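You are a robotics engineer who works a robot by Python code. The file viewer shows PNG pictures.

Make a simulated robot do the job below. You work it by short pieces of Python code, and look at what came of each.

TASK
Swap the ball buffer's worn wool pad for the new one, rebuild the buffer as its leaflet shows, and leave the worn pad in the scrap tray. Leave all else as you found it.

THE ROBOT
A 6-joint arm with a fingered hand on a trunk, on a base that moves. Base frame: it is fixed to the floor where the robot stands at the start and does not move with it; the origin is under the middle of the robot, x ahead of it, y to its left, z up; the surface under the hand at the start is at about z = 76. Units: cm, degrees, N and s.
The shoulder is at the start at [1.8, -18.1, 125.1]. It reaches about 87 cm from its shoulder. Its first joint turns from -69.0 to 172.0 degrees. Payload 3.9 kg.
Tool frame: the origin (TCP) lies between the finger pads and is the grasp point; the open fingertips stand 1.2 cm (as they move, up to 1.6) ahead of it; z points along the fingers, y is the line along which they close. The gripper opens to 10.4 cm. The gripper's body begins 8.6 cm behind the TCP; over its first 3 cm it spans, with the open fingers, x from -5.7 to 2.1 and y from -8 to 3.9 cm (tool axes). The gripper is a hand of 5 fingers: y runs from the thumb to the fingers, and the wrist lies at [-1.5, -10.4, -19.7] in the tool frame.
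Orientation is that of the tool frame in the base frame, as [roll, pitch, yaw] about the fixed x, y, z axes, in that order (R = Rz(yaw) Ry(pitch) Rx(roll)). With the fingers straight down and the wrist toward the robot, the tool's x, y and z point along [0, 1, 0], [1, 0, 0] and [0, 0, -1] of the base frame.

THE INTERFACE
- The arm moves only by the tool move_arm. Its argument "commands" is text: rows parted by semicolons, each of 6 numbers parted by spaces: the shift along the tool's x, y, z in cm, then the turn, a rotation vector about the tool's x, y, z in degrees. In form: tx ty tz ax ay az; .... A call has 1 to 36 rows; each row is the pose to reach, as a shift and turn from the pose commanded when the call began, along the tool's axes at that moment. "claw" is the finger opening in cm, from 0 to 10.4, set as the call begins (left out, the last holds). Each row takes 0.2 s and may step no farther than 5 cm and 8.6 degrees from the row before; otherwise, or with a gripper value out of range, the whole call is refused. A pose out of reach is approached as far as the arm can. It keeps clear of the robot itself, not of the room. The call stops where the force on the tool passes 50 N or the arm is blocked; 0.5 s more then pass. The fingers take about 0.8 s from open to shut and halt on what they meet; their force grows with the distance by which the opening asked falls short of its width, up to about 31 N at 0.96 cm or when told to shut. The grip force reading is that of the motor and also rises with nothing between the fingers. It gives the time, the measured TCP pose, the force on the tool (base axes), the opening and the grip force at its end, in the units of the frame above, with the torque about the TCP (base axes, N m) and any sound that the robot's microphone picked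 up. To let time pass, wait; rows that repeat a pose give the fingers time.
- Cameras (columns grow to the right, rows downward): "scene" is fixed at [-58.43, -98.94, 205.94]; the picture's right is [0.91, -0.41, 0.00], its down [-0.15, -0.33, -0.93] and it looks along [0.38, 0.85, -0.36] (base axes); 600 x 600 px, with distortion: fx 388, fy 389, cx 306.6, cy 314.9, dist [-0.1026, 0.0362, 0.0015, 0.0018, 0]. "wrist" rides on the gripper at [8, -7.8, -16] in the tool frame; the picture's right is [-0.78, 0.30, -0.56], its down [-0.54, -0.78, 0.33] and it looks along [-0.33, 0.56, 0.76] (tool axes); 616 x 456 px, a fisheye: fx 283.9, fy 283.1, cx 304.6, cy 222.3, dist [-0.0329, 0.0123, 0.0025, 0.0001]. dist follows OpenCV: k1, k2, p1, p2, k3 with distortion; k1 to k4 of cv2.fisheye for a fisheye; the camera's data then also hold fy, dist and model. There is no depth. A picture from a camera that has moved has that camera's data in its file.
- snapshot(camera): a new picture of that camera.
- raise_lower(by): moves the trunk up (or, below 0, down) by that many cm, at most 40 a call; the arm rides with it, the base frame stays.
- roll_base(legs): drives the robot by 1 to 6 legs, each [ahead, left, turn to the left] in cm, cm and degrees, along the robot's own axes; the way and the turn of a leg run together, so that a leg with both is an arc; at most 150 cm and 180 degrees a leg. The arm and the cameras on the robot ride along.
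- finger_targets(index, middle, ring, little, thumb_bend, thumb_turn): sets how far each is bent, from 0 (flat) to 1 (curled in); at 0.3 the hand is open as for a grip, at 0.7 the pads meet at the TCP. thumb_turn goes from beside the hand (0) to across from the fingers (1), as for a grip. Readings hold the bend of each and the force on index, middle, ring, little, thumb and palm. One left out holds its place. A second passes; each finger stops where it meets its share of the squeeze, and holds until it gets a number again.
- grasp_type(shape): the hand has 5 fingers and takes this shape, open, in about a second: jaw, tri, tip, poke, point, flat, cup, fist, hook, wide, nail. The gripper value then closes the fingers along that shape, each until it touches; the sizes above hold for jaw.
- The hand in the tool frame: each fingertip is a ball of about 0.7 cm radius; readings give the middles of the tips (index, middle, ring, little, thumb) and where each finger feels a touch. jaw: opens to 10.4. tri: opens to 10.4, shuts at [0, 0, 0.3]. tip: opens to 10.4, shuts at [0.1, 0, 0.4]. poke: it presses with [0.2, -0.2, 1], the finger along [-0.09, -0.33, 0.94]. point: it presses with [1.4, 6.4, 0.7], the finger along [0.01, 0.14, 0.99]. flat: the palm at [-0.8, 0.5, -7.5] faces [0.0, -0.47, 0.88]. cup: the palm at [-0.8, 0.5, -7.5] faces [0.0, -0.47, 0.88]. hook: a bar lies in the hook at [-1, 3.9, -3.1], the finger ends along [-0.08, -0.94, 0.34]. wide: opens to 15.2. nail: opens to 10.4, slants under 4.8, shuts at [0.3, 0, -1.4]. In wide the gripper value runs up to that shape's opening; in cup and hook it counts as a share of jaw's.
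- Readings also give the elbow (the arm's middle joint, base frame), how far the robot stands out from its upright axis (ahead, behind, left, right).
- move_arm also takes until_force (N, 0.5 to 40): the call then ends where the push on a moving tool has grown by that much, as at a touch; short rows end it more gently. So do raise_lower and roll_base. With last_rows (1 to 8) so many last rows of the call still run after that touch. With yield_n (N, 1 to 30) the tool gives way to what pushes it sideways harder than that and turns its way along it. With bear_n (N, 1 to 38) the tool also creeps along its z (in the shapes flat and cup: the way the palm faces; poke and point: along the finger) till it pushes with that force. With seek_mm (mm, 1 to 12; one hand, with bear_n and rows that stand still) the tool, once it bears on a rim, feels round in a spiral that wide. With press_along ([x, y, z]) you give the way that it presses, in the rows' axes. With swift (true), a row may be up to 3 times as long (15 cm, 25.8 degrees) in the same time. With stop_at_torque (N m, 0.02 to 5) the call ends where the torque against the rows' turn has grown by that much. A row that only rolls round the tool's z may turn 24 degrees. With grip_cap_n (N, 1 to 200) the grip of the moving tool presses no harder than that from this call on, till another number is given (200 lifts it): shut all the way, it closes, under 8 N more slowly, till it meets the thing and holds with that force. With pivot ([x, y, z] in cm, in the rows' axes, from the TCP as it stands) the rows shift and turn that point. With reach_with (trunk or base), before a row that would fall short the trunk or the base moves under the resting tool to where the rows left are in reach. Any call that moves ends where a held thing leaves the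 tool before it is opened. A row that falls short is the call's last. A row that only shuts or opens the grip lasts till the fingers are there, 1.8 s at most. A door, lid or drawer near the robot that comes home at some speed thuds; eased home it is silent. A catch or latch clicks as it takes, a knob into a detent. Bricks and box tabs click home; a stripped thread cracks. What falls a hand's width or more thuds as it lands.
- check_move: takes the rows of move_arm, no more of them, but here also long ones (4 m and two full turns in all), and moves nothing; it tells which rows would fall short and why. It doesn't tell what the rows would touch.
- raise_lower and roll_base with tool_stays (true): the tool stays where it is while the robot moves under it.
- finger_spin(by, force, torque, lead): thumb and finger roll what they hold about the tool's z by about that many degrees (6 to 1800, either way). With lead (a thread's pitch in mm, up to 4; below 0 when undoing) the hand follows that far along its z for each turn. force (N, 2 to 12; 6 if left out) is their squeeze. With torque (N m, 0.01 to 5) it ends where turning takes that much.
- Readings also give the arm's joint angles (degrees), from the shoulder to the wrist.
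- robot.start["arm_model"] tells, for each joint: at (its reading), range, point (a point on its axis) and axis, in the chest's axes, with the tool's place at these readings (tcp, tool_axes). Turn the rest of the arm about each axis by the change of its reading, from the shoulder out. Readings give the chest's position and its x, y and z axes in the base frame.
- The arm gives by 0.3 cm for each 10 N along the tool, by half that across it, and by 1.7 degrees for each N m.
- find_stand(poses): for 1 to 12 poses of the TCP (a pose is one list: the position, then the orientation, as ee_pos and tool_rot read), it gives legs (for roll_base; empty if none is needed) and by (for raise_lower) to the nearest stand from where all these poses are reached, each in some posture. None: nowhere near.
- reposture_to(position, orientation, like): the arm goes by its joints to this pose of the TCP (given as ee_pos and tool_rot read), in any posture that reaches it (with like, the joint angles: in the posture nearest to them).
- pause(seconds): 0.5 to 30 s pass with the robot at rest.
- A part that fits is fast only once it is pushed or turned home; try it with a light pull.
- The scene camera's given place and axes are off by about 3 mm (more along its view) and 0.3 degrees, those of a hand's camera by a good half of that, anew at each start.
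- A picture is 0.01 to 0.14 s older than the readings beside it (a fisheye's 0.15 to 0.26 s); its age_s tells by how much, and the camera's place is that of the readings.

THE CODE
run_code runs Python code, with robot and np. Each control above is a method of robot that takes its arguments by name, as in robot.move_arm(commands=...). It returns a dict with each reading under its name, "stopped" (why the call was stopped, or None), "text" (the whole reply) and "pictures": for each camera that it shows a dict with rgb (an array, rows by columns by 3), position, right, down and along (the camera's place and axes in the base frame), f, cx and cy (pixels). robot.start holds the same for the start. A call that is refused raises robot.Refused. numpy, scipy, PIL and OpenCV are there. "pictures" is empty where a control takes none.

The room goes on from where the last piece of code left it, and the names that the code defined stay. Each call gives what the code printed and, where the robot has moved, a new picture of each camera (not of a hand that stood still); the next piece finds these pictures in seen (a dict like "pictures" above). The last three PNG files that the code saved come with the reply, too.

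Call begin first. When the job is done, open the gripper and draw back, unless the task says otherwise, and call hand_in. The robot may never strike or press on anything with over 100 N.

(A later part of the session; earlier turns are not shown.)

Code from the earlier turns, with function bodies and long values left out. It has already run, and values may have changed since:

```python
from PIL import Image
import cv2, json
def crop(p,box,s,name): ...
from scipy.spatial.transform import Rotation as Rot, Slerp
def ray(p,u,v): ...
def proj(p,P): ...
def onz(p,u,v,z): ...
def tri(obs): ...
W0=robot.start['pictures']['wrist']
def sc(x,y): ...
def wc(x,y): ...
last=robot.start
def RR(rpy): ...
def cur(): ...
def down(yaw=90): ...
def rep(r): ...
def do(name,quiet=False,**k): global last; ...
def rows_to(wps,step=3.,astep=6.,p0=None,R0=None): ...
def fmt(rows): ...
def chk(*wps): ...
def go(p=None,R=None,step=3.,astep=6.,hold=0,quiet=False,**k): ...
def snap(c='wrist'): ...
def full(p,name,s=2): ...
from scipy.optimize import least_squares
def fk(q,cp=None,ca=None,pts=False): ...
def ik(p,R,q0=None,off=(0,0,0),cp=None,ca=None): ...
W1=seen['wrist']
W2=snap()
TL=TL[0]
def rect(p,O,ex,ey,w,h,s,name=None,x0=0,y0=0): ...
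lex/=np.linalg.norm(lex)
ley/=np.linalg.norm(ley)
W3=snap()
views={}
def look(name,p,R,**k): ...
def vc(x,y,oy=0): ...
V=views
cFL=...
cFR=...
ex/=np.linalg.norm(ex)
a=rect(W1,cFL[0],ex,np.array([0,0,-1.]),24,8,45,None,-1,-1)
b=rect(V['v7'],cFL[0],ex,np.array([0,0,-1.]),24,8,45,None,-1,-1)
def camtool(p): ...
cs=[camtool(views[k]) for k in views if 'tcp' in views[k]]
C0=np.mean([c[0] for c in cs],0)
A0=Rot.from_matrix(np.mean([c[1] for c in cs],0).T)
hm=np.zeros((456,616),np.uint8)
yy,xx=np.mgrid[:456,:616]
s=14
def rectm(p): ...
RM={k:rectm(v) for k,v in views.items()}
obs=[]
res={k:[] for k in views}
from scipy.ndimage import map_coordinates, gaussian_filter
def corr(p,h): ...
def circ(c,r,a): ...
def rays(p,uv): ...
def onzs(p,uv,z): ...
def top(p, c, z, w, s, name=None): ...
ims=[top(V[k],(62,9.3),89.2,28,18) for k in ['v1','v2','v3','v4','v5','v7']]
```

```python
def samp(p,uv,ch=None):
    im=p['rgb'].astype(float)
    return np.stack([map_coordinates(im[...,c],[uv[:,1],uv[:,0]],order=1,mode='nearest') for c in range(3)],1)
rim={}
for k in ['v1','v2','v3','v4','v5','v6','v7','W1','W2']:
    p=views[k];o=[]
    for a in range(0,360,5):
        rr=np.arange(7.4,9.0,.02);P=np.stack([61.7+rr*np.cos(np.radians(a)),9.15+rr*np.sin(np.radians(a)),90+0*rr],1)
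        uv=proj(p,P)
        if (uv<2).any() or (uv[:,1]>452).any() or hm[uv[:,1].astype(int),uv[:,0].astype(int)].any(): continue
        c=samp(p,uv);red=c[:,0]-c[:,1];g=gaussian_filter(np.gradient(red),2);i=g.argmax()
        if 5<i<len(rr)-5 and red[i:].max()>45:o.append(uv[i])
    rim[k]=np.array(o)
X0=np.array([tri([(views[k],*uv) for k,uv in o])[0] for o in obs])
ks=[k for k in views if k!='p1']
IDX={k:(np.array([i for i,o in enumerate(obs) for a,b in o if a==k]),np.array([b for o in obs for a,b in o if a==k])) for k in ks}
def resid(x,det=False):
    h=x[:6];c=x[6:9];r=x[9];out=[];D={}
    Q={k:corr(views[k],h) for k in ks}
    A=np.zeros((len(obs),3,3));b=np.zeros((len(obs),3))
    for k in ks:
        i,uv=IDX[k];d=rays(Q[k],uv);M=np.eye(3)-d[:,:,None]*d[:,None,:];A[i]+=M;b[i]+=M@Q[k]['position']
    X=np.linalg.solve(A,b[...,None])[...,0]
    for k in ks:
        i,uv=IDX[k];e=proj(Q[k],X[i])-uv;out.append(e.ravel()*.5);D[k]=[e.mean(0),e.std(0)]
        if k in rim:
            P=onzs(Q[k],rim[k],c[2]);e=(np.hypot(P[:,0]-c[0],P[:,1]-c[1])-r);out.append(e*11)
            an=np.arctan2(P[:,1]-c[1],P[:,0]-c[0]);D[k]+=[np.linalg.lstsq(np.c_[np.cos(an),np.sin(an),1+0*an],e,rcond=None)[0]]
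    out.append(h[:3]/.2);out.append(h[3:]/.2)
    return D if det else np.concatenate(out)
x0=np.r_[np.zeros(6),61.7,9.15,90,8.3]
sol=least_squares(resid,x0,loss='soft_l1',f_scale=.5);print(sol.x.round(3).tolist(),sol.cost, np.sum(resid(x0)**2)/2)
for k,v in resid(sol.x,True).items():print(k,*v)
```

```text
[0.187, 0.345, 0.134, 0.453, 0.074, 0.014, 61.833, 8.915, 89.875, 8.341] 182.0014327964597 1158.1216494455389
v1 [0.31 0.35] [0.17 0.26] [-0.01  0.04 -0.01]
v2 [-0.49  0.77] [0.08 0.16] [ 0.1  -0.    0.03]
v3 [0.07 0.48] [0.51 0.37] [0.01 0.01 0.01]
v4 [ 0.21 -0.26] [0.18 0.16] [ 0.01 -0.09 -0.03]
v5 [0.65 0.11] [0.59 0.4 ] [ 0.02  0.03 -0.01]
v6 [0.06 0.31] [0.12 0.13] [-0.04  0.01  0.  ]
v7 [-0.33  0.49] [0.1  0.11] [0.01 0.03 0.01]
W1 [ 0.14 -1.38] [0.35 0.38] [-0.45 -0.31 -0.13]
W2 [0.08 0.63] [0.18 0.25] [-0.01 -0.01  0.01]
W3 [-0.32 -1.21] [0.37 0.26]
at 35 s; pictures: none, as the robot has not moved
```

```python
for i in range(3):
    r=robot.snapshot(camera='wrist');p=r['pictures']['wrist'];print(r.get('ee_pos'),r.get('tool_rot'),p['position'],p['right'].round(4).tolist())
    r=do('pause',seconds=1,quiet=True);print('  pause',r['ee_pos'],r['tool_rot'],r['joint angles'],r['chest position'],r['robot x, y, heading'],fk(r['joint angles'])[0], np.array(r['ee_pos'])+RR(r['tool_rot']).apply([8,-7.8,-16]))
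print(r['text'])
print(C0)
```

```text
None None [ 44.62 -13.06 112.36] [0.429, -0.7124, 0.5554]
   >> mean force: [-0.02, 0.5, 0.02]
  pause [53.66, -19.65, 96.23] [-179.9, -0.1, 100.2] [11.5, 47.3, 0.0, 90.3, 53.8, -65.4, -10.8] [2.06, 27.55, 134.12] [4.64, 27.89, -0.1] [ 53.64 -19.41  96.46] [ 44.6  -13.18 112.26]
None None [ 44.81 -13.17 112.31] [0.4312, -0.712, 0.5542]
   >> mean force: [0.18, 0.27, 0.14]
  pause [53.66, -19.64, 96.23] [-179.9, -0.1, 100.2] [11.5, 47.3, 0.0, 90.3, 53.8, -65.4, -10.8] [2.06, 27.55, 134.12] [4.64, 27.89, -0.1] [ 53.65 -19.41  96.46] [ 44.6  -13.17 112.26]
None None [ 44.8  -13.17 112.31] [0.4313, -0.712, 0.5542]
   >> mean force: [0.31, -0.05, 0.2]
  pause [53.66, -19.64, 96.23] [-179.9, -0.1, 100.2] [11.5, 47.3, 0.0, 90.3, 53.8, -65.4, -10.8] [2.06, 27.55, 134.12] [4.64, 27.89, -0.1] [ 53.65 -19.41  96.46] [ 44.6  -13.17 112.26]
t: 37.8
ee_pos: [53.66, -19.64, 96.23]
tool_rot: [-179.9, -0.1, 100.2]
ft_force: [0.2, 0.9, -0.4]
mean force: [0.31, -0.05, 0.2]
ft_torque: [0.02, -0.01, -0.01]
finger_gap: 2.97
finger_force: 0.2
shape: jaw
bend: [0.59, 0.58, 0.58, 0.58, 0.58, 1.0]
finger forces: [0.0, 0.0, 0.1, 0.0, 0.0, 0.0]
fingertips: [[0.59, 2.25, 0.42], [-1.07, 2.17, 0.34], [-2.63, 2.29, 0.03], [-4.27, 2.51, -1.27], [-0.03, -2.27, 0.24]]
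joint angles: [11.5, 47.3, 0.0, 90.3, 53.8, -65.4, -10.8]
elbow: [13.59, -14.29, 112.85]
trunk travel left (down, up): [-44.6, 1.2]
robot x, y, heading: [4.64, 27.89, -0.1]
stands out: [54.9, 30.3, 28.4, 55.0]
chest position: [2.06, 27.55, 134.12]
chest axes: [[1.0, 0.0, -0.0012], [0.0, 1.0, 0.0038], [0.0012, -0.0038, 1.0]]
[  8.1   -7.7  -16.12]
at 38 s; pictures: scene, wrist
```

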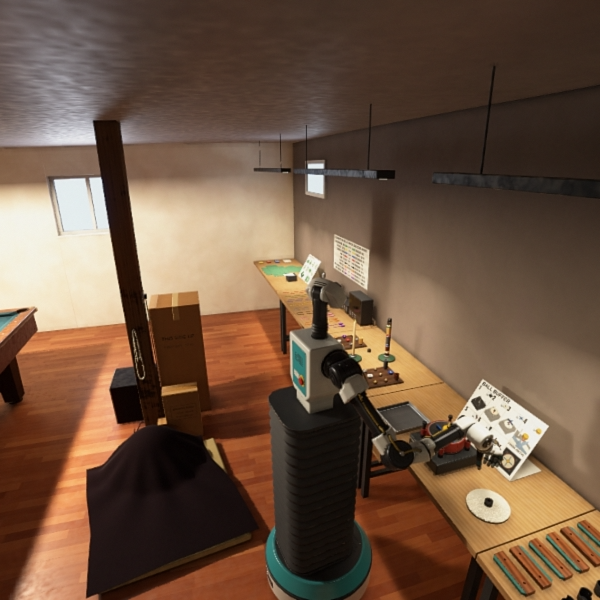

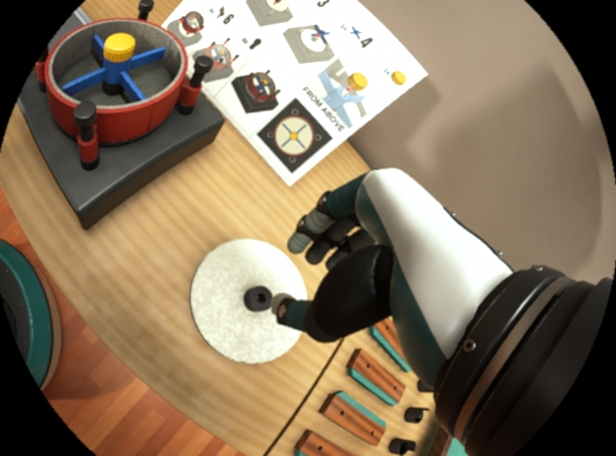

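```python
ks=['v1','v2','v3','v4','v5','v6','v7','W2','W3']
obs=[[(k,uv) for k,uv in o if k in ks] for o in obs];obs=[o for o in obs if len(o)>=3]
IDX={k:(np.array([i for i,o in enumerate(obs) for a,b in o if a==k]),np.array([b for o in obs for a,b in o if a==k])) for k in ks}
def resid(x,det=False):
    h=x[:6];c=x[6:9];r=x[9];out=[];D={};dv=x[10:].reshape(-1,6)
    Q={k:corr(views[k],h+dv[n]) for n,k in enumerate(ks)}
    if det: return Q
    A=np.zeros((len(obs),3,3));b=np.zeros((len(obs),3))
    for k in ks:
        i,uv=IDX[k];d=rays(Q[k],uv);M=np.eye(3)-d[:,:,None]*d[:,None,:];A[i]+=M;b[i]+=M@Q[k]['position']
    X=np.linalg.solve(A,b[...,None])[...,0]
    for k in ks:
        i,uv=IDX[k];e=proj(Q[k],X[i])-uv;out.append(e.ravel()/.25)
        if k in rim:
            P=onzs(Q[k],rim[k],c[2]);e=(np.hypot(P[:,0]-c[0],P[:,1]-c[1])-r);out.append(e/.05)
    out.append(h[:3]/.17);out.append(h[3:]/.17);out.append((dv[:,:3]/.07).ravel());out.append((dv[:,3:]/.08).ravel())
    return np.concatenate(out)
x0=np.r_[np.zeros(6),61.7,9.15,90,8.3,np.zeros(6*len(ks))]
sol=least_squares(resid,x0,loss='soft_l1',f_scale=2);print(sol.x[:10].round(3).tolist(),sol.cost)
print(sol.x[10:].reshape(-1,6))
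print(np.sqrt(np.diag(np.linalg.inv(sol.jac.T@sol.jac)))[:10])
H=sol.x[:6];Q=resid(sol.x,True)
ims=[top(Q[k],sol.x[6:8],92.2,28,18) for k in ['v1','v2','v3','v4','v5','v7']]
Image.fromarray(np.vstack([np.hstack(ims[:3]),np.hstack(ims[3:])])).save('a.png')
```

```text
[0.153, 0.189, 0.079, 0.197, 0.277, 0.133, 61.899, 8.895, 89.933, 8.342] 214.82663501119484
[[ 0.1   0.09 -0.02  0.09 -0.04  0.03]
 [-0.05  0.07  0.01  0.02 -0.05  0.04]
 [-0.03  0.02  0.02  0.04  0.03  0.12]
 [-0.02 -0.06 -0.09 -0.04  0.1   0.04]
 [ 0.01  0.04 -0.03 -0.03  0.05 -0.23]
 [ 0.01 -0.02  0.04 -0.04  0.04 -0.01]
 [ 0.02 -0.04  0.05 -0.02 -0.06 -0.04]
 [ 0.03  0.02  0.03 -0.08  0.02  0.01]
 [-0.03 -0.1  -0.02  0.12 -0.03 -0.  ]]
[0.11 0.08 0.13 0.09 0.07 0.1  0.07 0.06 0.18 0.02]
at 38 s; pictures: a.png
```

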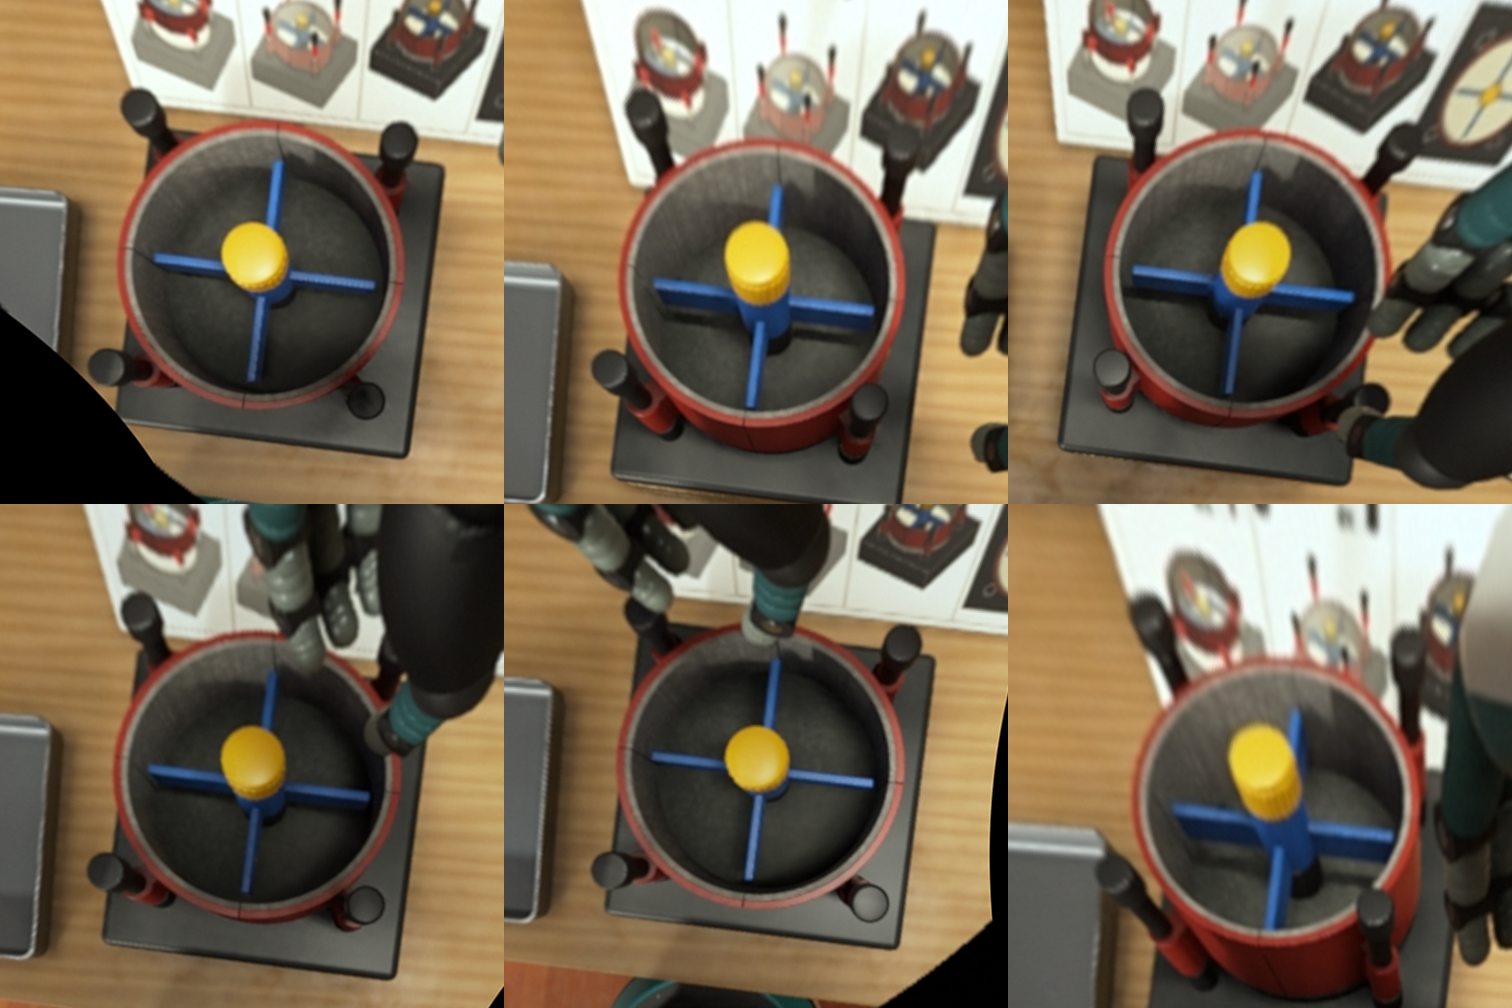

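```python
from PIL import ImageDraw
C=np.array([61.9,8.9]);TH=-7.1;RP=10.3
ANG={'FL':45+TH,'NL':135+TH,'NR':225+TH,'FR':-45+TH}
def uv2(a): return np.array([np.cos(np.radians(a)),np.sin(np.radians(a))])
POST={k:C+RP*uv2(a) for k,a in ANG.items()}
def overlay(p,curves,ctr,half=40,s=8,gam=.6,name=None):
    c=proj(p,ctr)[0] if len(ctr)==3 else ctr
    x0,y0=int(c[0]-half),int(c[1]-half)
    im=Image.fromarray((255*(p['rgb']/255.)**gam).astype(np.uint8)).crop((x0,y0,x0+2*half,y0+2*half)).resize((int(2*half*s),int(2*half*s)),Image.BICUBIC)
    d=ImageDraw.Draw(im)
    for cv in curves:
        uv=(proj(p,cv)-[x0,y0]+.5)*s
        for u,v in uv: d.ellipse((u-.8,v-.8,u+.8,v+.8),fill=(0,255,0))
    if name: im.save(name)
    return np.array(im)
AA=np.arange(0,360,10)
def cyl(c,r,*zs): return [circ((c[0],c[1],z),r,AA) for z in zs]
def grid(ims,n,name):
    while len(ims)%n: ims.append(ims[0]*0)
    Image.fromarray(np.vstack([np.hstack(ims[i:i+n]) for i in range(0,len(ims),n)])).save(name)
def km(c): return cyl(c,1.1,92.4,91.2)+cyl(c,.75,88)+cyl(c,1.15,88,85)+cyl(c,1.0,82.6)
ims=[overlay(Q[v],km(POST[k]),np.r_[POST[k],88],40,6) for v,k in [('v7','NR'),('v7','NL'),('v2','NL'),('v2','NR'),('v4','NL'),('v5','FR')]]
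grid(ims,3,'a.png')
cm=cyl(C,1.8,92.4,90.6)+cyl(C,1.5,86.5,84)
grid([overlay(Q[v],cm,np.r_[C,88],50,6) for v in ['v7','v2','v6','v3']],2,'b.png')
```

```text
at 38 s; pictures: a.png, b.png
```

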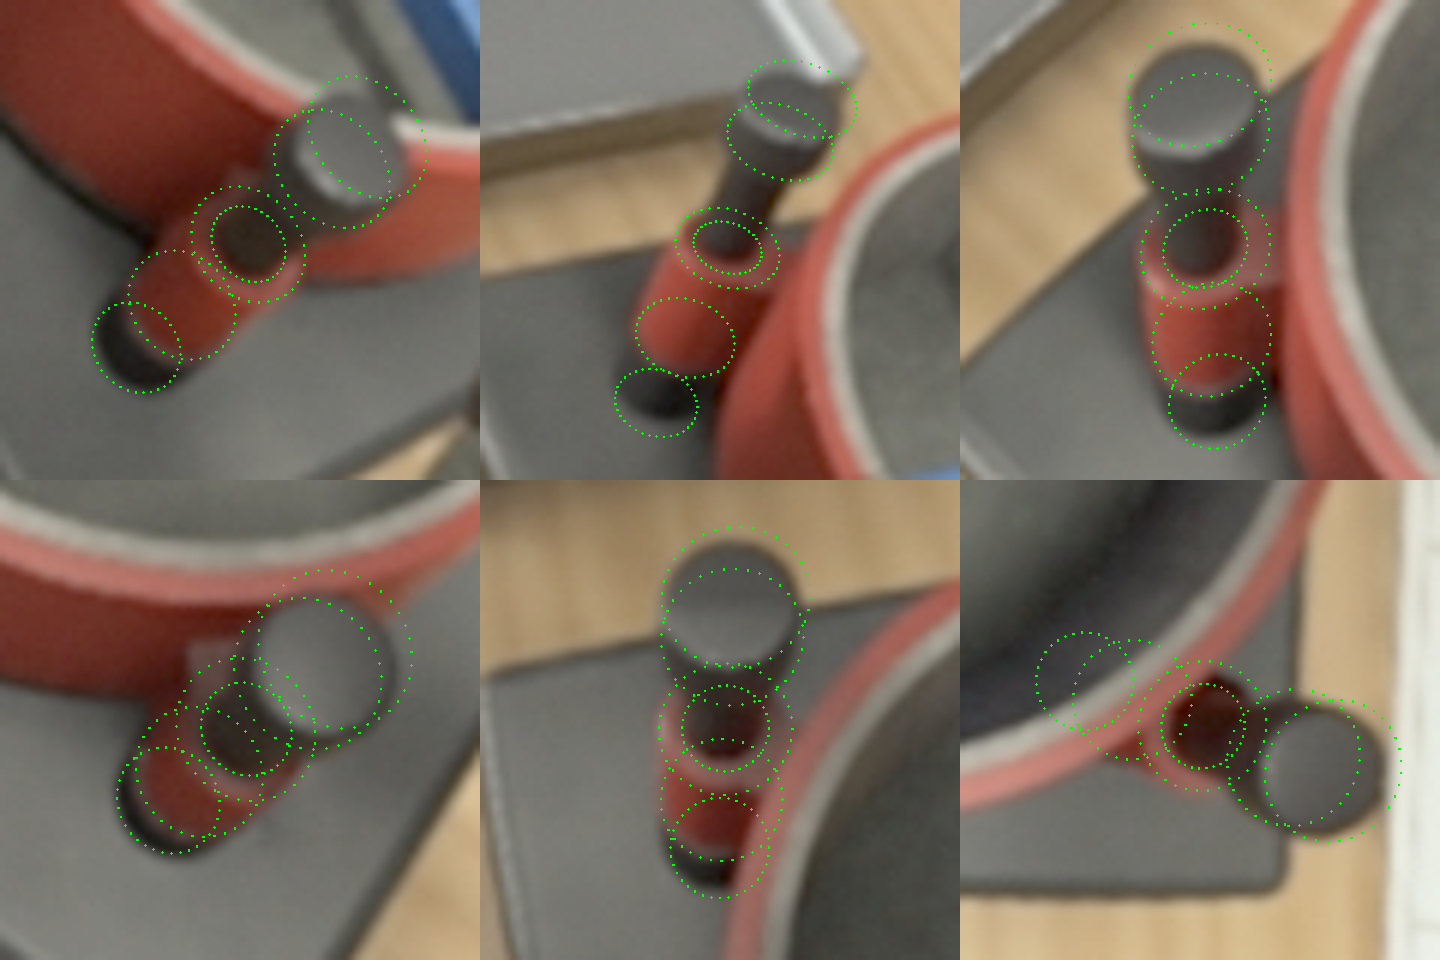

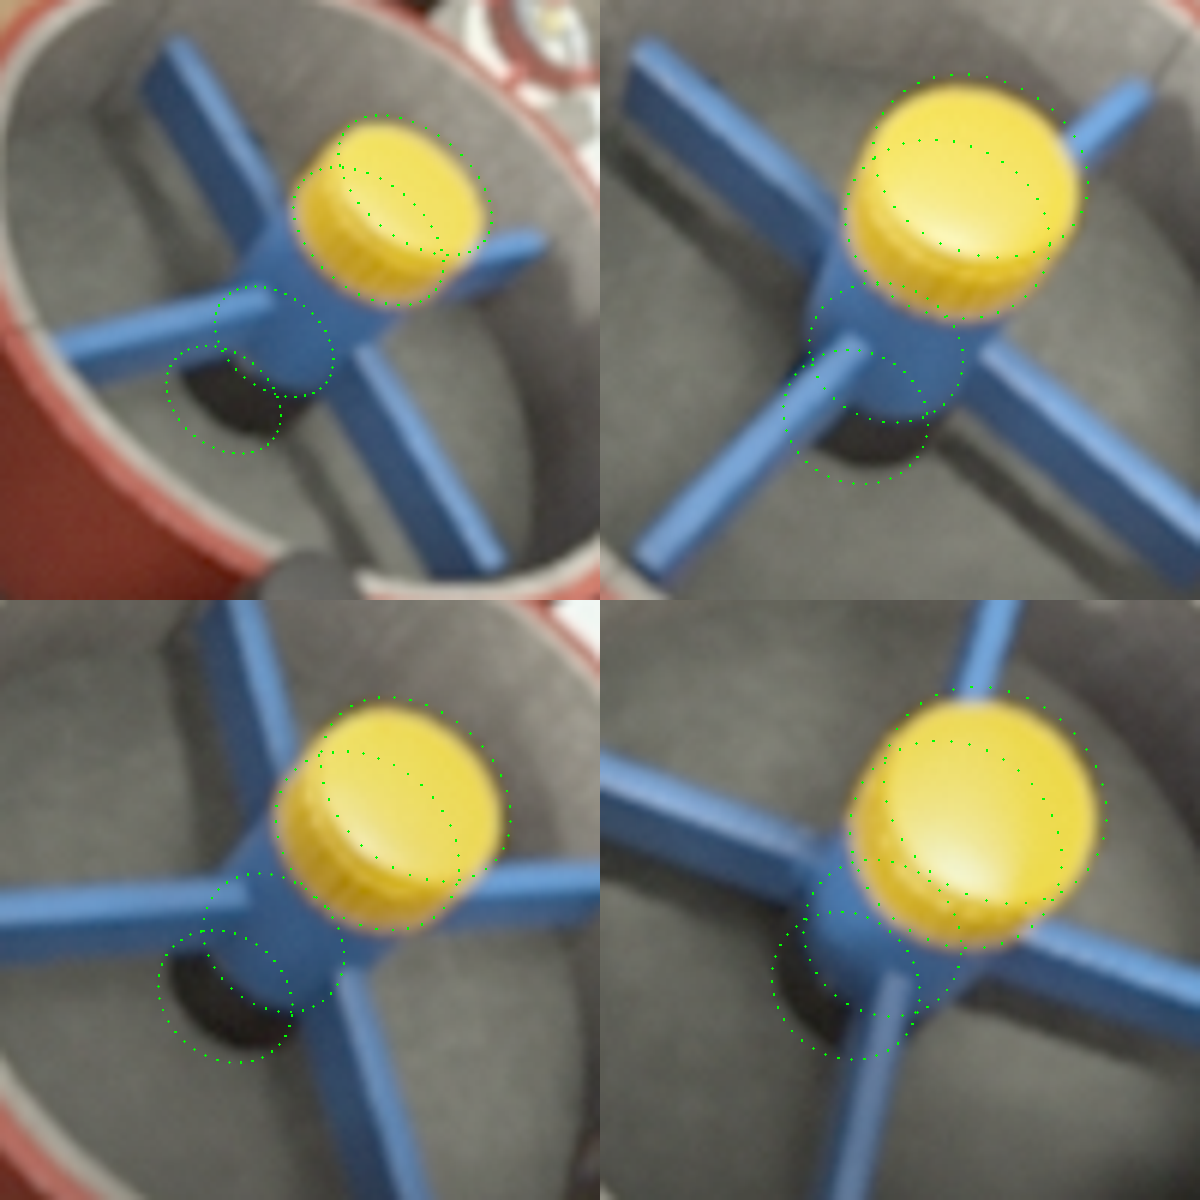

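```python
RP=10.35;POST={k:C+RP*uv2(a) for k,a in ANG.items()}
def tips(r=None): return np.array((r or last)['fingertips'])
def toolcam(p):
    q=dict(p);M=A0.as_matrix();q['position']=C0.copy();q['right'],q['down'],q['along']=M.T;return corr(q,H)
def sphere(p,c,r):
    d=c-p['position'];d/=np.linalg.norm(d);a=np.cross(d,[1,0,0.]);a/=np.linalg.norm(a);b=np.cross(d,a);t=np.radians(AA)
    return c+r*(np.outer(np.cos(t),a)+np.outer(np.sin(t),b))
ims=[]
for sh,g in [('tri',3),('tri',0.5),('tip',3),('tip',0.5)]:
    if g==3: do('grasp_type',shape=sh,quiet=True)
    r=do('move_arm',commands='0 0 0 0 0 0;0 0 0 0 0 0;0 0 0 0 0 0;0 0 0 0 0 0',claw=g,quiet=True);do('pause',seconds=.5,quiet=True);r=last
    print(sh,g,r['finger_gap'],r['fingertips'],r['bend'])
    p=toolcam(snap());ims.append(overlay(p,[sphere(p,t,.7) for t in tips()],(310,270),90,3.5))
grid(ims,2,'a.png')
```

```text
>> mean force: [0.08, 0.12, -0.09]
   >> joints allow a turn about the tool's z of: [160.0, -70.0]
   >> mean force: [-0.05, -0.14, 0.24]
tri 3 3.12 [[0.9, 2.22, 0.36], [-0.95, 2.24, 0.22], [-2.43, -0.73, -5.47], [-3.74, -0.87, -6.16], [-0.05, -2.27, 0.34]] [0.58, 0.59, 0.95, 0.96, 0.58, 1.0]
   >> mean force: [-0.03, 0.06, 0.01]
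   >> joints allow a turn about the tool's z of: [160.0, -70.0]
   >> mean force: [0.11, -0.04, 0.12]
tri 0.5 0.63 [[0.81, 0.94, 0.34], [-0.99, 0.93, 0.38], [-2.44, -0.71, -5.46], [-3.7, -0.78, -6.17], [-0.03, -0.95, 0.23]] [0.68, 0.68, 0.95, 0.96, 0.68, 1.0]
   >> mean force: [-0.17, -0.16, 0.03]
   >> joints allow a turn about the tool's z of: [160.0, -70.0]
   >> mean force: [-0.14, -0.52, 0.35]
tip 3 2.98 [[-0.06, 2.21, 0.42], [-0.94, -0.39, -4.73], [-2.44, -0.71, -5.46], [-3.57, -0.72, -6.22], [-0.05, -2.3, 0.3]] [0.58, 0.93, 0.95, 0.96, 0.57, 1.0]
   >> mean force: [-0.05, -0.13, -0.09]
   >> joints allow a turn about the tool's z of: [160.0, -70.0]
   >> mean force: [-0.16, 0.21, -0.11]
tip 0.5 0.39 [[0.08, 0.99, 0.5], [-0.94, -0.39, -4.73], [-2.44, -0.71, -5.46], [-3.57, -0.72, -6.22], [0.02, -1.06, 0.26]] [0.66, 0.93, 0.95, 0.96, 0.68, 1.0]
at 50 s; pictures: scene, wrist, a.png
```

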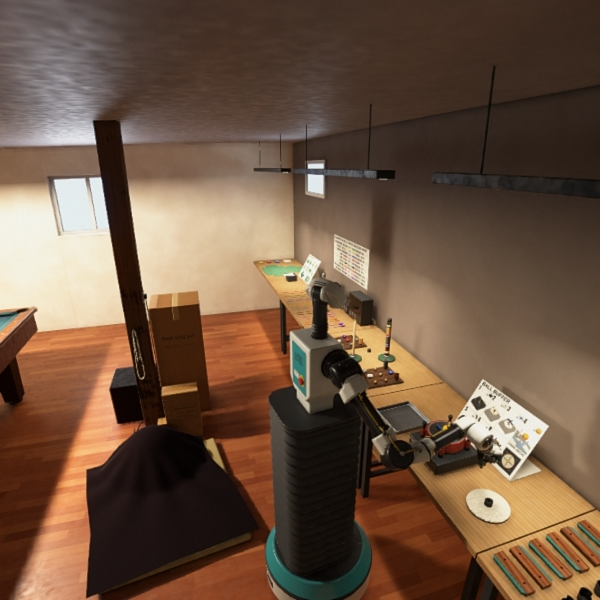

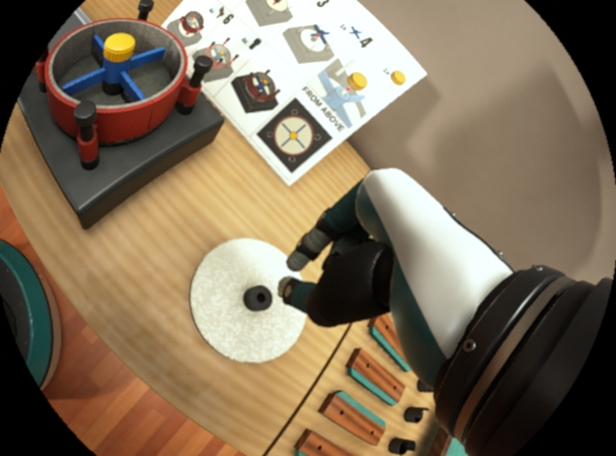

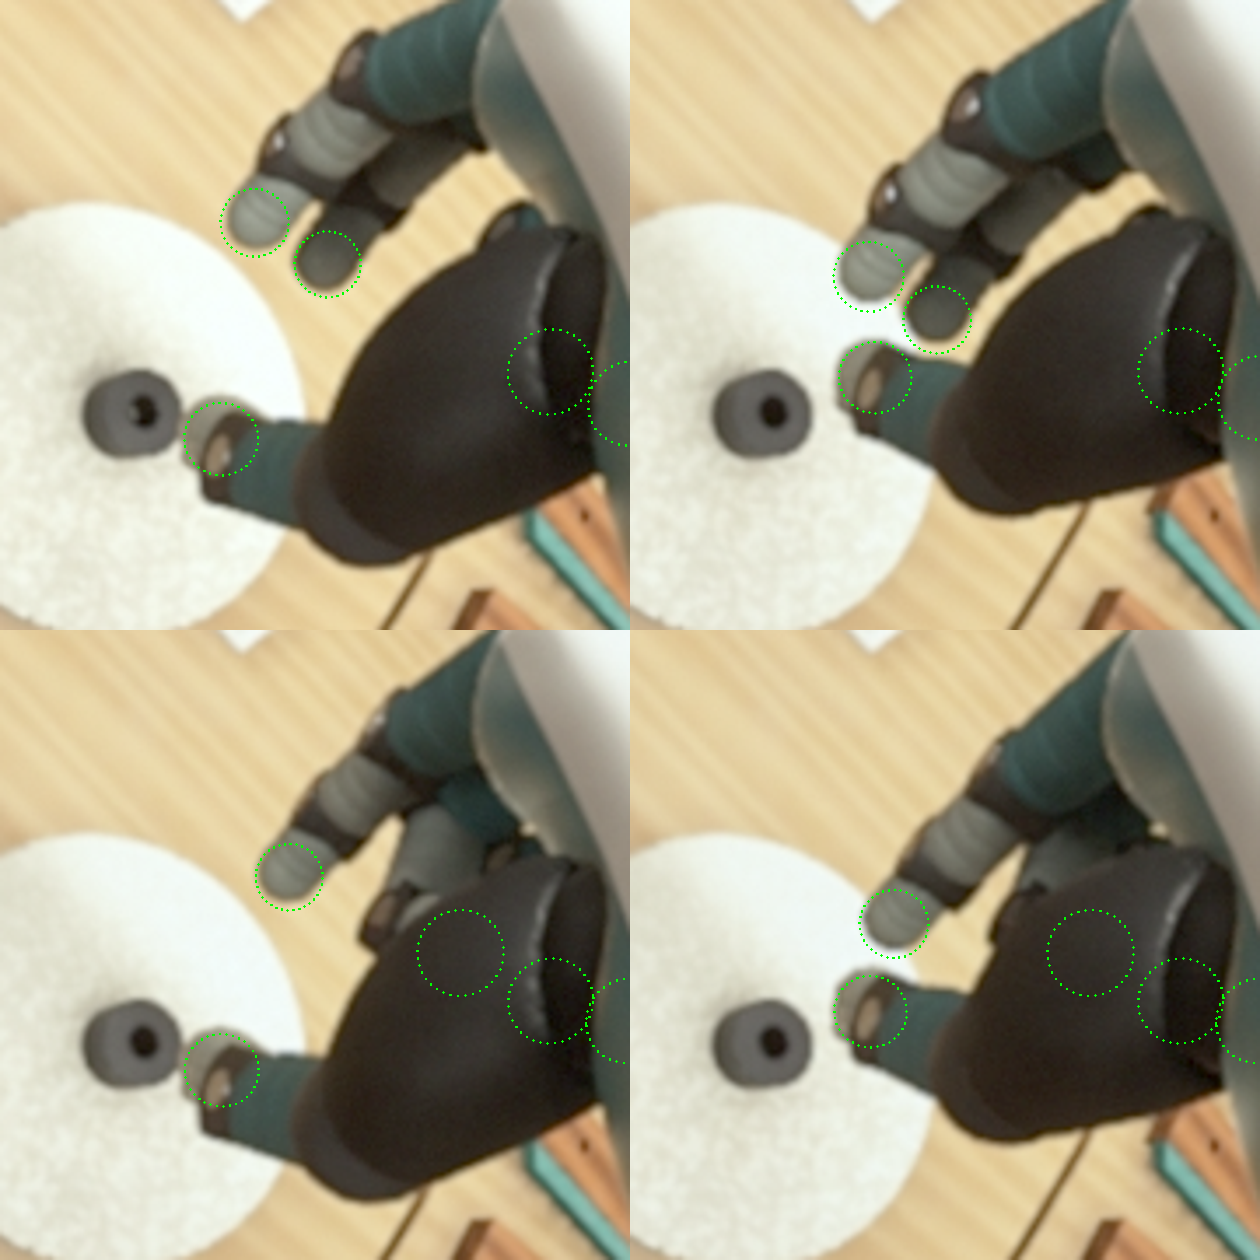

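```python
pp=corr(snap(),H);p1=corr(views['p1'],H)
def topmap(p,z=75.6,s=10):
    O=np.array([105,70,z]);im=rect(p,O,np.array([0,-1.,0]),np.array([-1.,0,0]),120,75,s)
    q=dict(p);q['rgb']=(1-hm)*255;m=rect(q,O,np.array([0,-1.,0]),np.array([-1.,0,0]),120,75,s)>250
    return im,m
out=None
for p in [corr(W0,H),Q['W2'],pp,Q['v5']]:
    im,m=topmap(p)
    if p is Q['v5']: m[:,720:]=False
    if p is pp: m[:,:720]=False
    if out is None: out=im*m[...,None]
    else: out[m]=im[m]
im=Image.fromarray(out.astype(np.uint8));d=ImageDraw.Draw(im)
for x in range(30,105,10): d.line((0,(105-x)*10,1200,(105-x)*10),fill=(0,255,255));d.text((2,(105-x)*10),str(x))
for y in range(-50,70,10): d.line(((70-y)*10,0,(70-y)*10,750),fill=(0,255,255));d.text(((70-y)*10+2,2),str(y))
im.save('a.png')
print(tri([(p1,268,131),(pp,289.5,184),(corr(W0,H),*wc(662,198))]))
print(tri([(p1,213,267),(pp,260.5,297),(corr(W0,H),*wc(625,357)),(Q['v1'],*vc(815,962)),(Q['v7'],*vc(884,877))]))
```

```text
(array([ 77.83, -18.48,  75.89]), [array([ 1. , -1.5]), array([-0. ,  0.7]), array([-0.6,  0.4])])
(array([ 57.12, -23.83,  79.63]), [array([ 0.3, -1.4]), array([0.4, 0.3]), array([-0.9,  0.4]), array([0.5, 0.1]), array([-0. ,  0.1])])
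at 50 s; pictures: a.png
```

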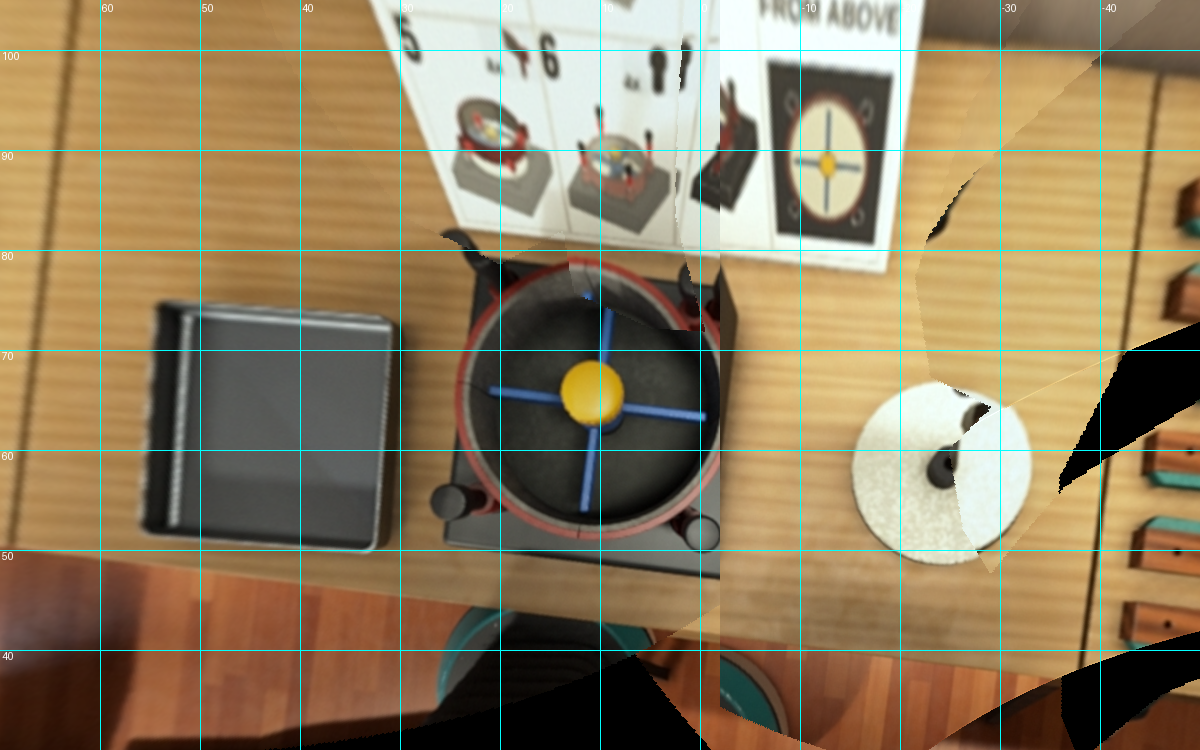

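```python
def W(u,v,z=None):
    p=C+u*uv2(TH)+v*uv2(TH+90);return p if z is None else np.r_[p,z]
def UV(p): d=np.array(p[:2])-C;return np.array([d@uv2(TH),d@uv2(TH+90)])
cp0=np.array(last['chest position']);ca0=np.eye(3)
for p,y in [((53.63,5.38,97.57),67.6),((56,2,98),90),((46,-4,97),115),((62,4,98),125),((41.35,-2.84,103),90),((67,10,98),155)]:
    q,e=ik(np.array(p),down(y),q0=[30,0,0,90,0,-70,0]);print(p,y,q.round(),round(e,2),(fk(q,pts=True)[2]-cp0).round(1))
need=[(np.r_[C+9.7*uv2(ANG[k]),z],y) for k,y in [('FL',128),('NR',128),('NL',38),('FR',38)] for z in (87,97)]
def score(x,y,h,z,need,pr=False):
    ca=Rot.from_euler('z',h,degrees=True).as_matrix();cp=np.array([x,y,z])+ca@[-2.5,0,0];m=[]
    for p,yaw in need:
        q,e=ik(p,down(yaw),q0=[30,10,0,70,10,-65,0],cp=cp,ca=ca)
        el=ca.T@(fk(q,cp,ca,pts=True)[2]-cp)
        mm=min(q[1]+5,q[3]-30,138-q[3],110+q[5],-q[5]-20)-e*10;m.append(mm)
        if pr:print(p,yaw,q.round(),round(e,2),el.round(),round(mm))
    return min(m)
R=[]
for v in (20,26,32,38,44):
  for h in (-20,-7,10,25):
    for z in (120,128):
      x,y=W(-51,v);R.append((round(score(x,y,h,z,need),1),v,h,z,round(x,1),round(y,1)))
R.sort(reverse=True);print(*R[:10],sep='\n')
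```

```text
(53.63, 5.38, 97.57) 67.6 [ 14.  -9.   0. 107. -22. -86.  17.] 0.0 [ 14.8 -12.6 -30.9]
(56, 2, 98) 90 [ 17.   7.   0. 106.   6. -86.   2.] 0.0 [ 16.3 -21.5 -30.5]
(46, -4, 97) 115 [ -6.  45.   0. 121.  48. -69.  -3.] 0.0 [  4.4 -40.9 -23.7]
(62, 4, 98) 125 [ 31.  11.   0.  87.  31. -87. -31.] 0.0 [ 23.2 -24.1 -26.3]
(41.35, -2.84, 103) 90 [-16.  53.   0. 140.  29. -76.  39.] 0.0 [  1.2 -44.  -20. ]
(67, 10, 98) 155 [ 50.   5.   0.  56.  37. -90. -63.] 0.0 [ 31.3 -20.7 -18.6]
(np.float64(8.1), 44, -7, 128, np.float64(16.7), np.float64(58.9))
(np.float64(7.3), 38, -7, 128, np.float64(16.0), np.float64(52.9))
(np.float64(1.9), 44, -20, 120, np.float64(16.7), np.float64(58.9))
(np.float64(-6.1), 32, -7, 128, np.float64(15.2), np.float64(47.0))
(np.float64(-6.4), 32, -7, 120, np.float64(15.2), np.float64(47.0))
(np.float64(-6.5), 44, -7, 120, np.float64(16.7), np.float64(58.9))
(np.float64(-8.5), 38, -7, 120, np.float64(16.0), np.float64(52.9))
(np.float64(-10.4), 38, -20, 128, np.float64(16.0), np.float64(52.9))
(np.float64(-11.2), 38, -20, 120, np.float64(16.0), np.float64(52.9))
(np.float64(-12.1), 44, -20, 128, np.float64(16.7), np.float64(58.9))
at 50 s; pictures: none, as the robot has not moved
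```

```python
EST=[None,None]
def meas(): return np.array(last['ee_pos'],float),RR(last['tool_rot'])
def cur(): return (EST[0].copy(),EST[1]) if EST[0] is not None else meas()
def sync(): EST[0],EST[1]=meas()
KEYS=('t','ee_pos','tool_rot','ft_force','ft_torque','finger_gap','finger_force','shape','bend','finger forces','fingertips','joint angles','elbow','trunk travel left (down, up)','robot x, y, heading','stands out','chest position','chest axes',"joints allow a turn about the tool's z of",'mean force')
def rep(r):
    print('pos',r['ee_pos'],'rot',r['tool_rot'],'F',r.get('mean force',r['ft_force']),'T',r['ft_torque'],'gap',r['finger_gap'],'ff',r['finger forces'],'stop',r['stopped'])
def do(name,quiet=False,**k):
    global last
    r=getattr(robot,name)(**k)
    if 'ee_pos' in r: last=r
    if not quiet: rep(r)
    for l in r['text'].split('\n'):
        if l.split(':')[0] not in KEYS and l.strip(): print('   >>',l)
    if name in('roll_base','raise_lower','reposture_to','finger_spin'): sync()
    return r
class Halt(Exception): pass
def go(p=None,R=None,step=3.,astep=6.,hold=1,quiet=False,gain=.35,via=(),**k):
    p0,R0=cur();wps=list(via)+[(p,R)]
    for a,b in wps:
        if a is not None: p0=np.array(a,float)
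        if b is not None: R0=b
    rows=rows_to(wps,step,astep); rows+= [rows[-1]]*hold
    assert len(rows)<=36,len(rows)
    r=do('move_arm',quiet=quiet,commands=fmt(rows),**k)
    pm,Rm=meas()
    bad=r['stopped'] or 'out of reach' in r['text']
    if bad or 'bear_n' in k or 'yield_n' in k or np.linalg.norm(pm-p0)>.6: sync()
    else:
        EST[0]=p0+gain*(pm-p0);EST[1]=R0*Rot.from_rotvec(gain*(R0.inv()*Rm).as_rotvec())
    if 'out of reach' in r['text'] or (r['stopped'] and not('until_force' in k or 'bear_n' in k)): raise Halt(r['stopped'] or 'reach')
    return r
def rel(dx=0,dy=0,dz=0,**k): return go(cur()[0]+[dx,dy,dz],None,**k)
def grip(g,n=4,**k):
    r=do('move_arm',commands=';'.join(['0 0 0 0 0 0']*n),claw=g,**k);return r
def shot(name=None,wait=.5):
    do('pause',seconds=wait,quiet=True);p=corr(snap(),H);p['tcp']=meas();p['cmd']=cur()
    if name: views[name]=p
    return p
def stand(v,u=-51,h=TH):
    x,y,hd=last['robot x, y, heading'];d=W(u,v)-[x,y]
    # a leg with a turn is an arc: do the shift first, then the turn
    legs=[[float(d@uv2(hd)),float(d@uv2(hd+90)),0]]
    if abs(h-hd)>1.5: legs.append([0,0,float(h-hd)])
    r=do('roll_base',legs=legs,quiet=True);print('base',r['robot x, y, heading'],'tcp',r['ee_pos'],r['stopped'])
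    if r['stopped']: raise Halt(r['stopped'])
    do('pause',seconds=.5,quiet=True);sync()
sync()
do('grasp_type',shape='tri',quiet=True)
go((50,-16,101),down(100),claw=1)
stand(24)
go((56,-10,101),down(110))
do('raise_lower',by=-9)
print(last['chest position'],last['joint angles'])
go(W(-4,-18.5,80),down(120))
r=go(W(-4,-18.5,75.5),step=.25,until_force=2,hold=0)
r=do('pause',seconds=.5);print(r['fingertips'])
rel(dz=4)
```

```text
pos [49.92, -16.05, 101.03] rot [179.7, 0.2, 99.6] F [0.9, 0.0, 0.1] T [-0.03, -0.01, -0.01] gap 1.95 ff [0.0, 0.0, 0.0, 0.0, 0.0, 0.0] stop None
base [14.6, 38.97, -7.4] tcp [53.74, -10.04, 101.01] None
pos [56.01, -9.9, 100.93] rot [179.8, -0.1, 110.1] F [-0.5, -0.7, 0.2] T [0.02, 0.0, 0.0] gap 0.84 ff [0.0, 0.0, 0.0, 0.0, 0.0, 0.1] stop None
pos [55.96, -9.95, 92.08] rot [179.8, 0.0, 109.9] F [0.3, 0.2, 0.0] T [-0.01, 0.01, 0.01] gap 0.84 ff [0.0, 0.0, 0.0, 0.0, 0.0, 0.0] stop None
[12.39, 39.0, 124.98] [10.3, 56.2, 0.0, 100.7, 69.4, -69.1, -18.7]
pos [55.77, -9.03, 79.99] rot [-179.9, 0.0, 120.0] F [-0.4, -0.5, 0.2] T [-0.01, -0.01, -0.01] gap 0.84 ff [0.0, 0.0, 0.1, 0.1, 0.1, 0.0] stop None
pos [55.66, -9.05, 77.23] rot [-179.9, 0.0, 120.0] F [0.3, -0.3, -0.1] T [0.01, -0.02, 0.01] gap 0.92 ff [0.0, 0.0, 0.0, 0.1, 0.2, 0.0] stop stopped in row 13: the force on the tool changed by as much as was asked; the commanded pose now lies on the row's line, as far along as the tool got
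   >> stopped in row 13: the force on the tool changed by as much as was asked; the commanded pose now lies on the row's line, as far along as the tool got
pos [55.65, -9.03, 77.23] rot [-179.9, 0.0, 120.0] F [-0.17, -0.41, -0.13] T [0.01, 0.0, -0.02] gap 0.93 ff [0.0, 0.0, 0.0, 0.1, 0.2, 0.0] stop None
[[0.87, 1.24, 0.42], [-0.89, 1.25, 0.29], [-2.44, -0.71, -5.46], [-3.57, -0.72, -6.22], [0.04, -1.34, 0.31]]
pos [55.56, -9.01, 81.39] rot [-179.9, 0.1, 120.0] F [-0.7, 0.1, 0.1] T [0.0, -0.03, 0.02] gap 0.93 ff [0.0, 0.0, 0.1, 0.0, 0.0, 0.0] stop None
at 64 s; pictures: scene, wrist
```

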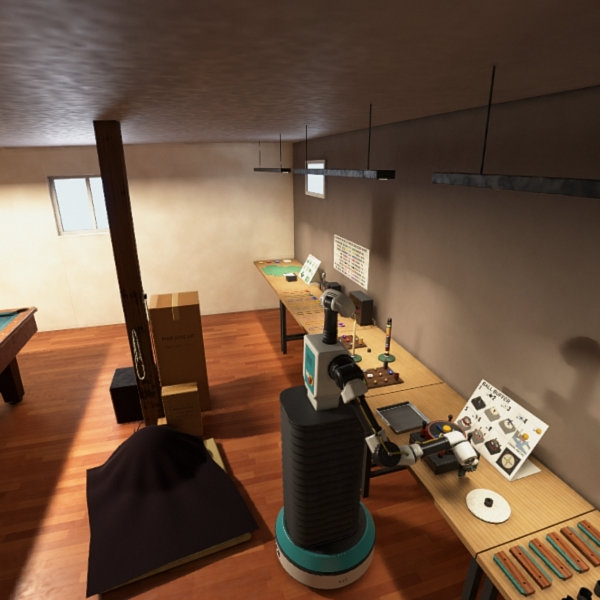

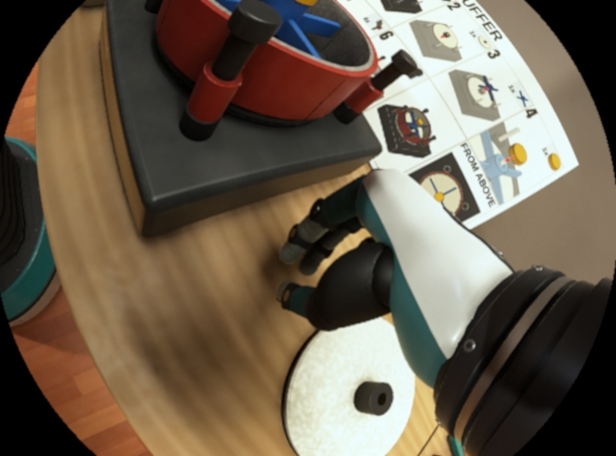

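```python
ZT=76.05
p=shot('c1')
def km(c): return cyl(c,1.05,92.1,90.8)+cyl(c,.72,88.1)+cyl(c,1.15,88.1,84.7)+cyl(c,1.0,82.9)
a=overlay(p,km(POST['NR']),(225,70),75,5);b=overlay(p,km(POST['FR']),(375,85),75,5)
grid([a,b],2,'a.png')
go(W(-6,-18.5,97),down(110))
go(np.r_[POST['NR'],96],down(110),claw=4.2)
p=shot('k1')
overlay(p,km(POST['NR']),np.r_[POST['NR'],92],70,6,name='b.png');print(last['joint angles'],last['fingertips'])
```

```text
pos [53.69, -8.68, 96.92] rot [-179.7, 0.0, 109.9] F [-0.1, -1.2, 0.0] T [0.01, 0.01, -0.03] gap 0.93 ff [0.0, 0.0, 0.1, 0.0, 0.0, 0.1] stop None
pos [53.65, 2.47, 95.86] rot [-179.8, 0.0, 109.9] F [0.6, 0.2, -0.8] T [-0.03, -0.02, -0.02] gap 4.08 ff [0.1, 0.0, 0.0, 0.0, 0.0, 0.0] stop None
[5.7, 50.1, 0.0, 125.9, 56.2, -79.0, 2.5] [[0.88, 2.85, 0.41], [-0.92, 2.76, 0.43], [-2.44, -0.71, -5.46], [-3.57, -0.72, -6.22], [-0.03, -2.9, 0.29]]
at 69 s; pictures: scene, wrist, a.png, b.png
```

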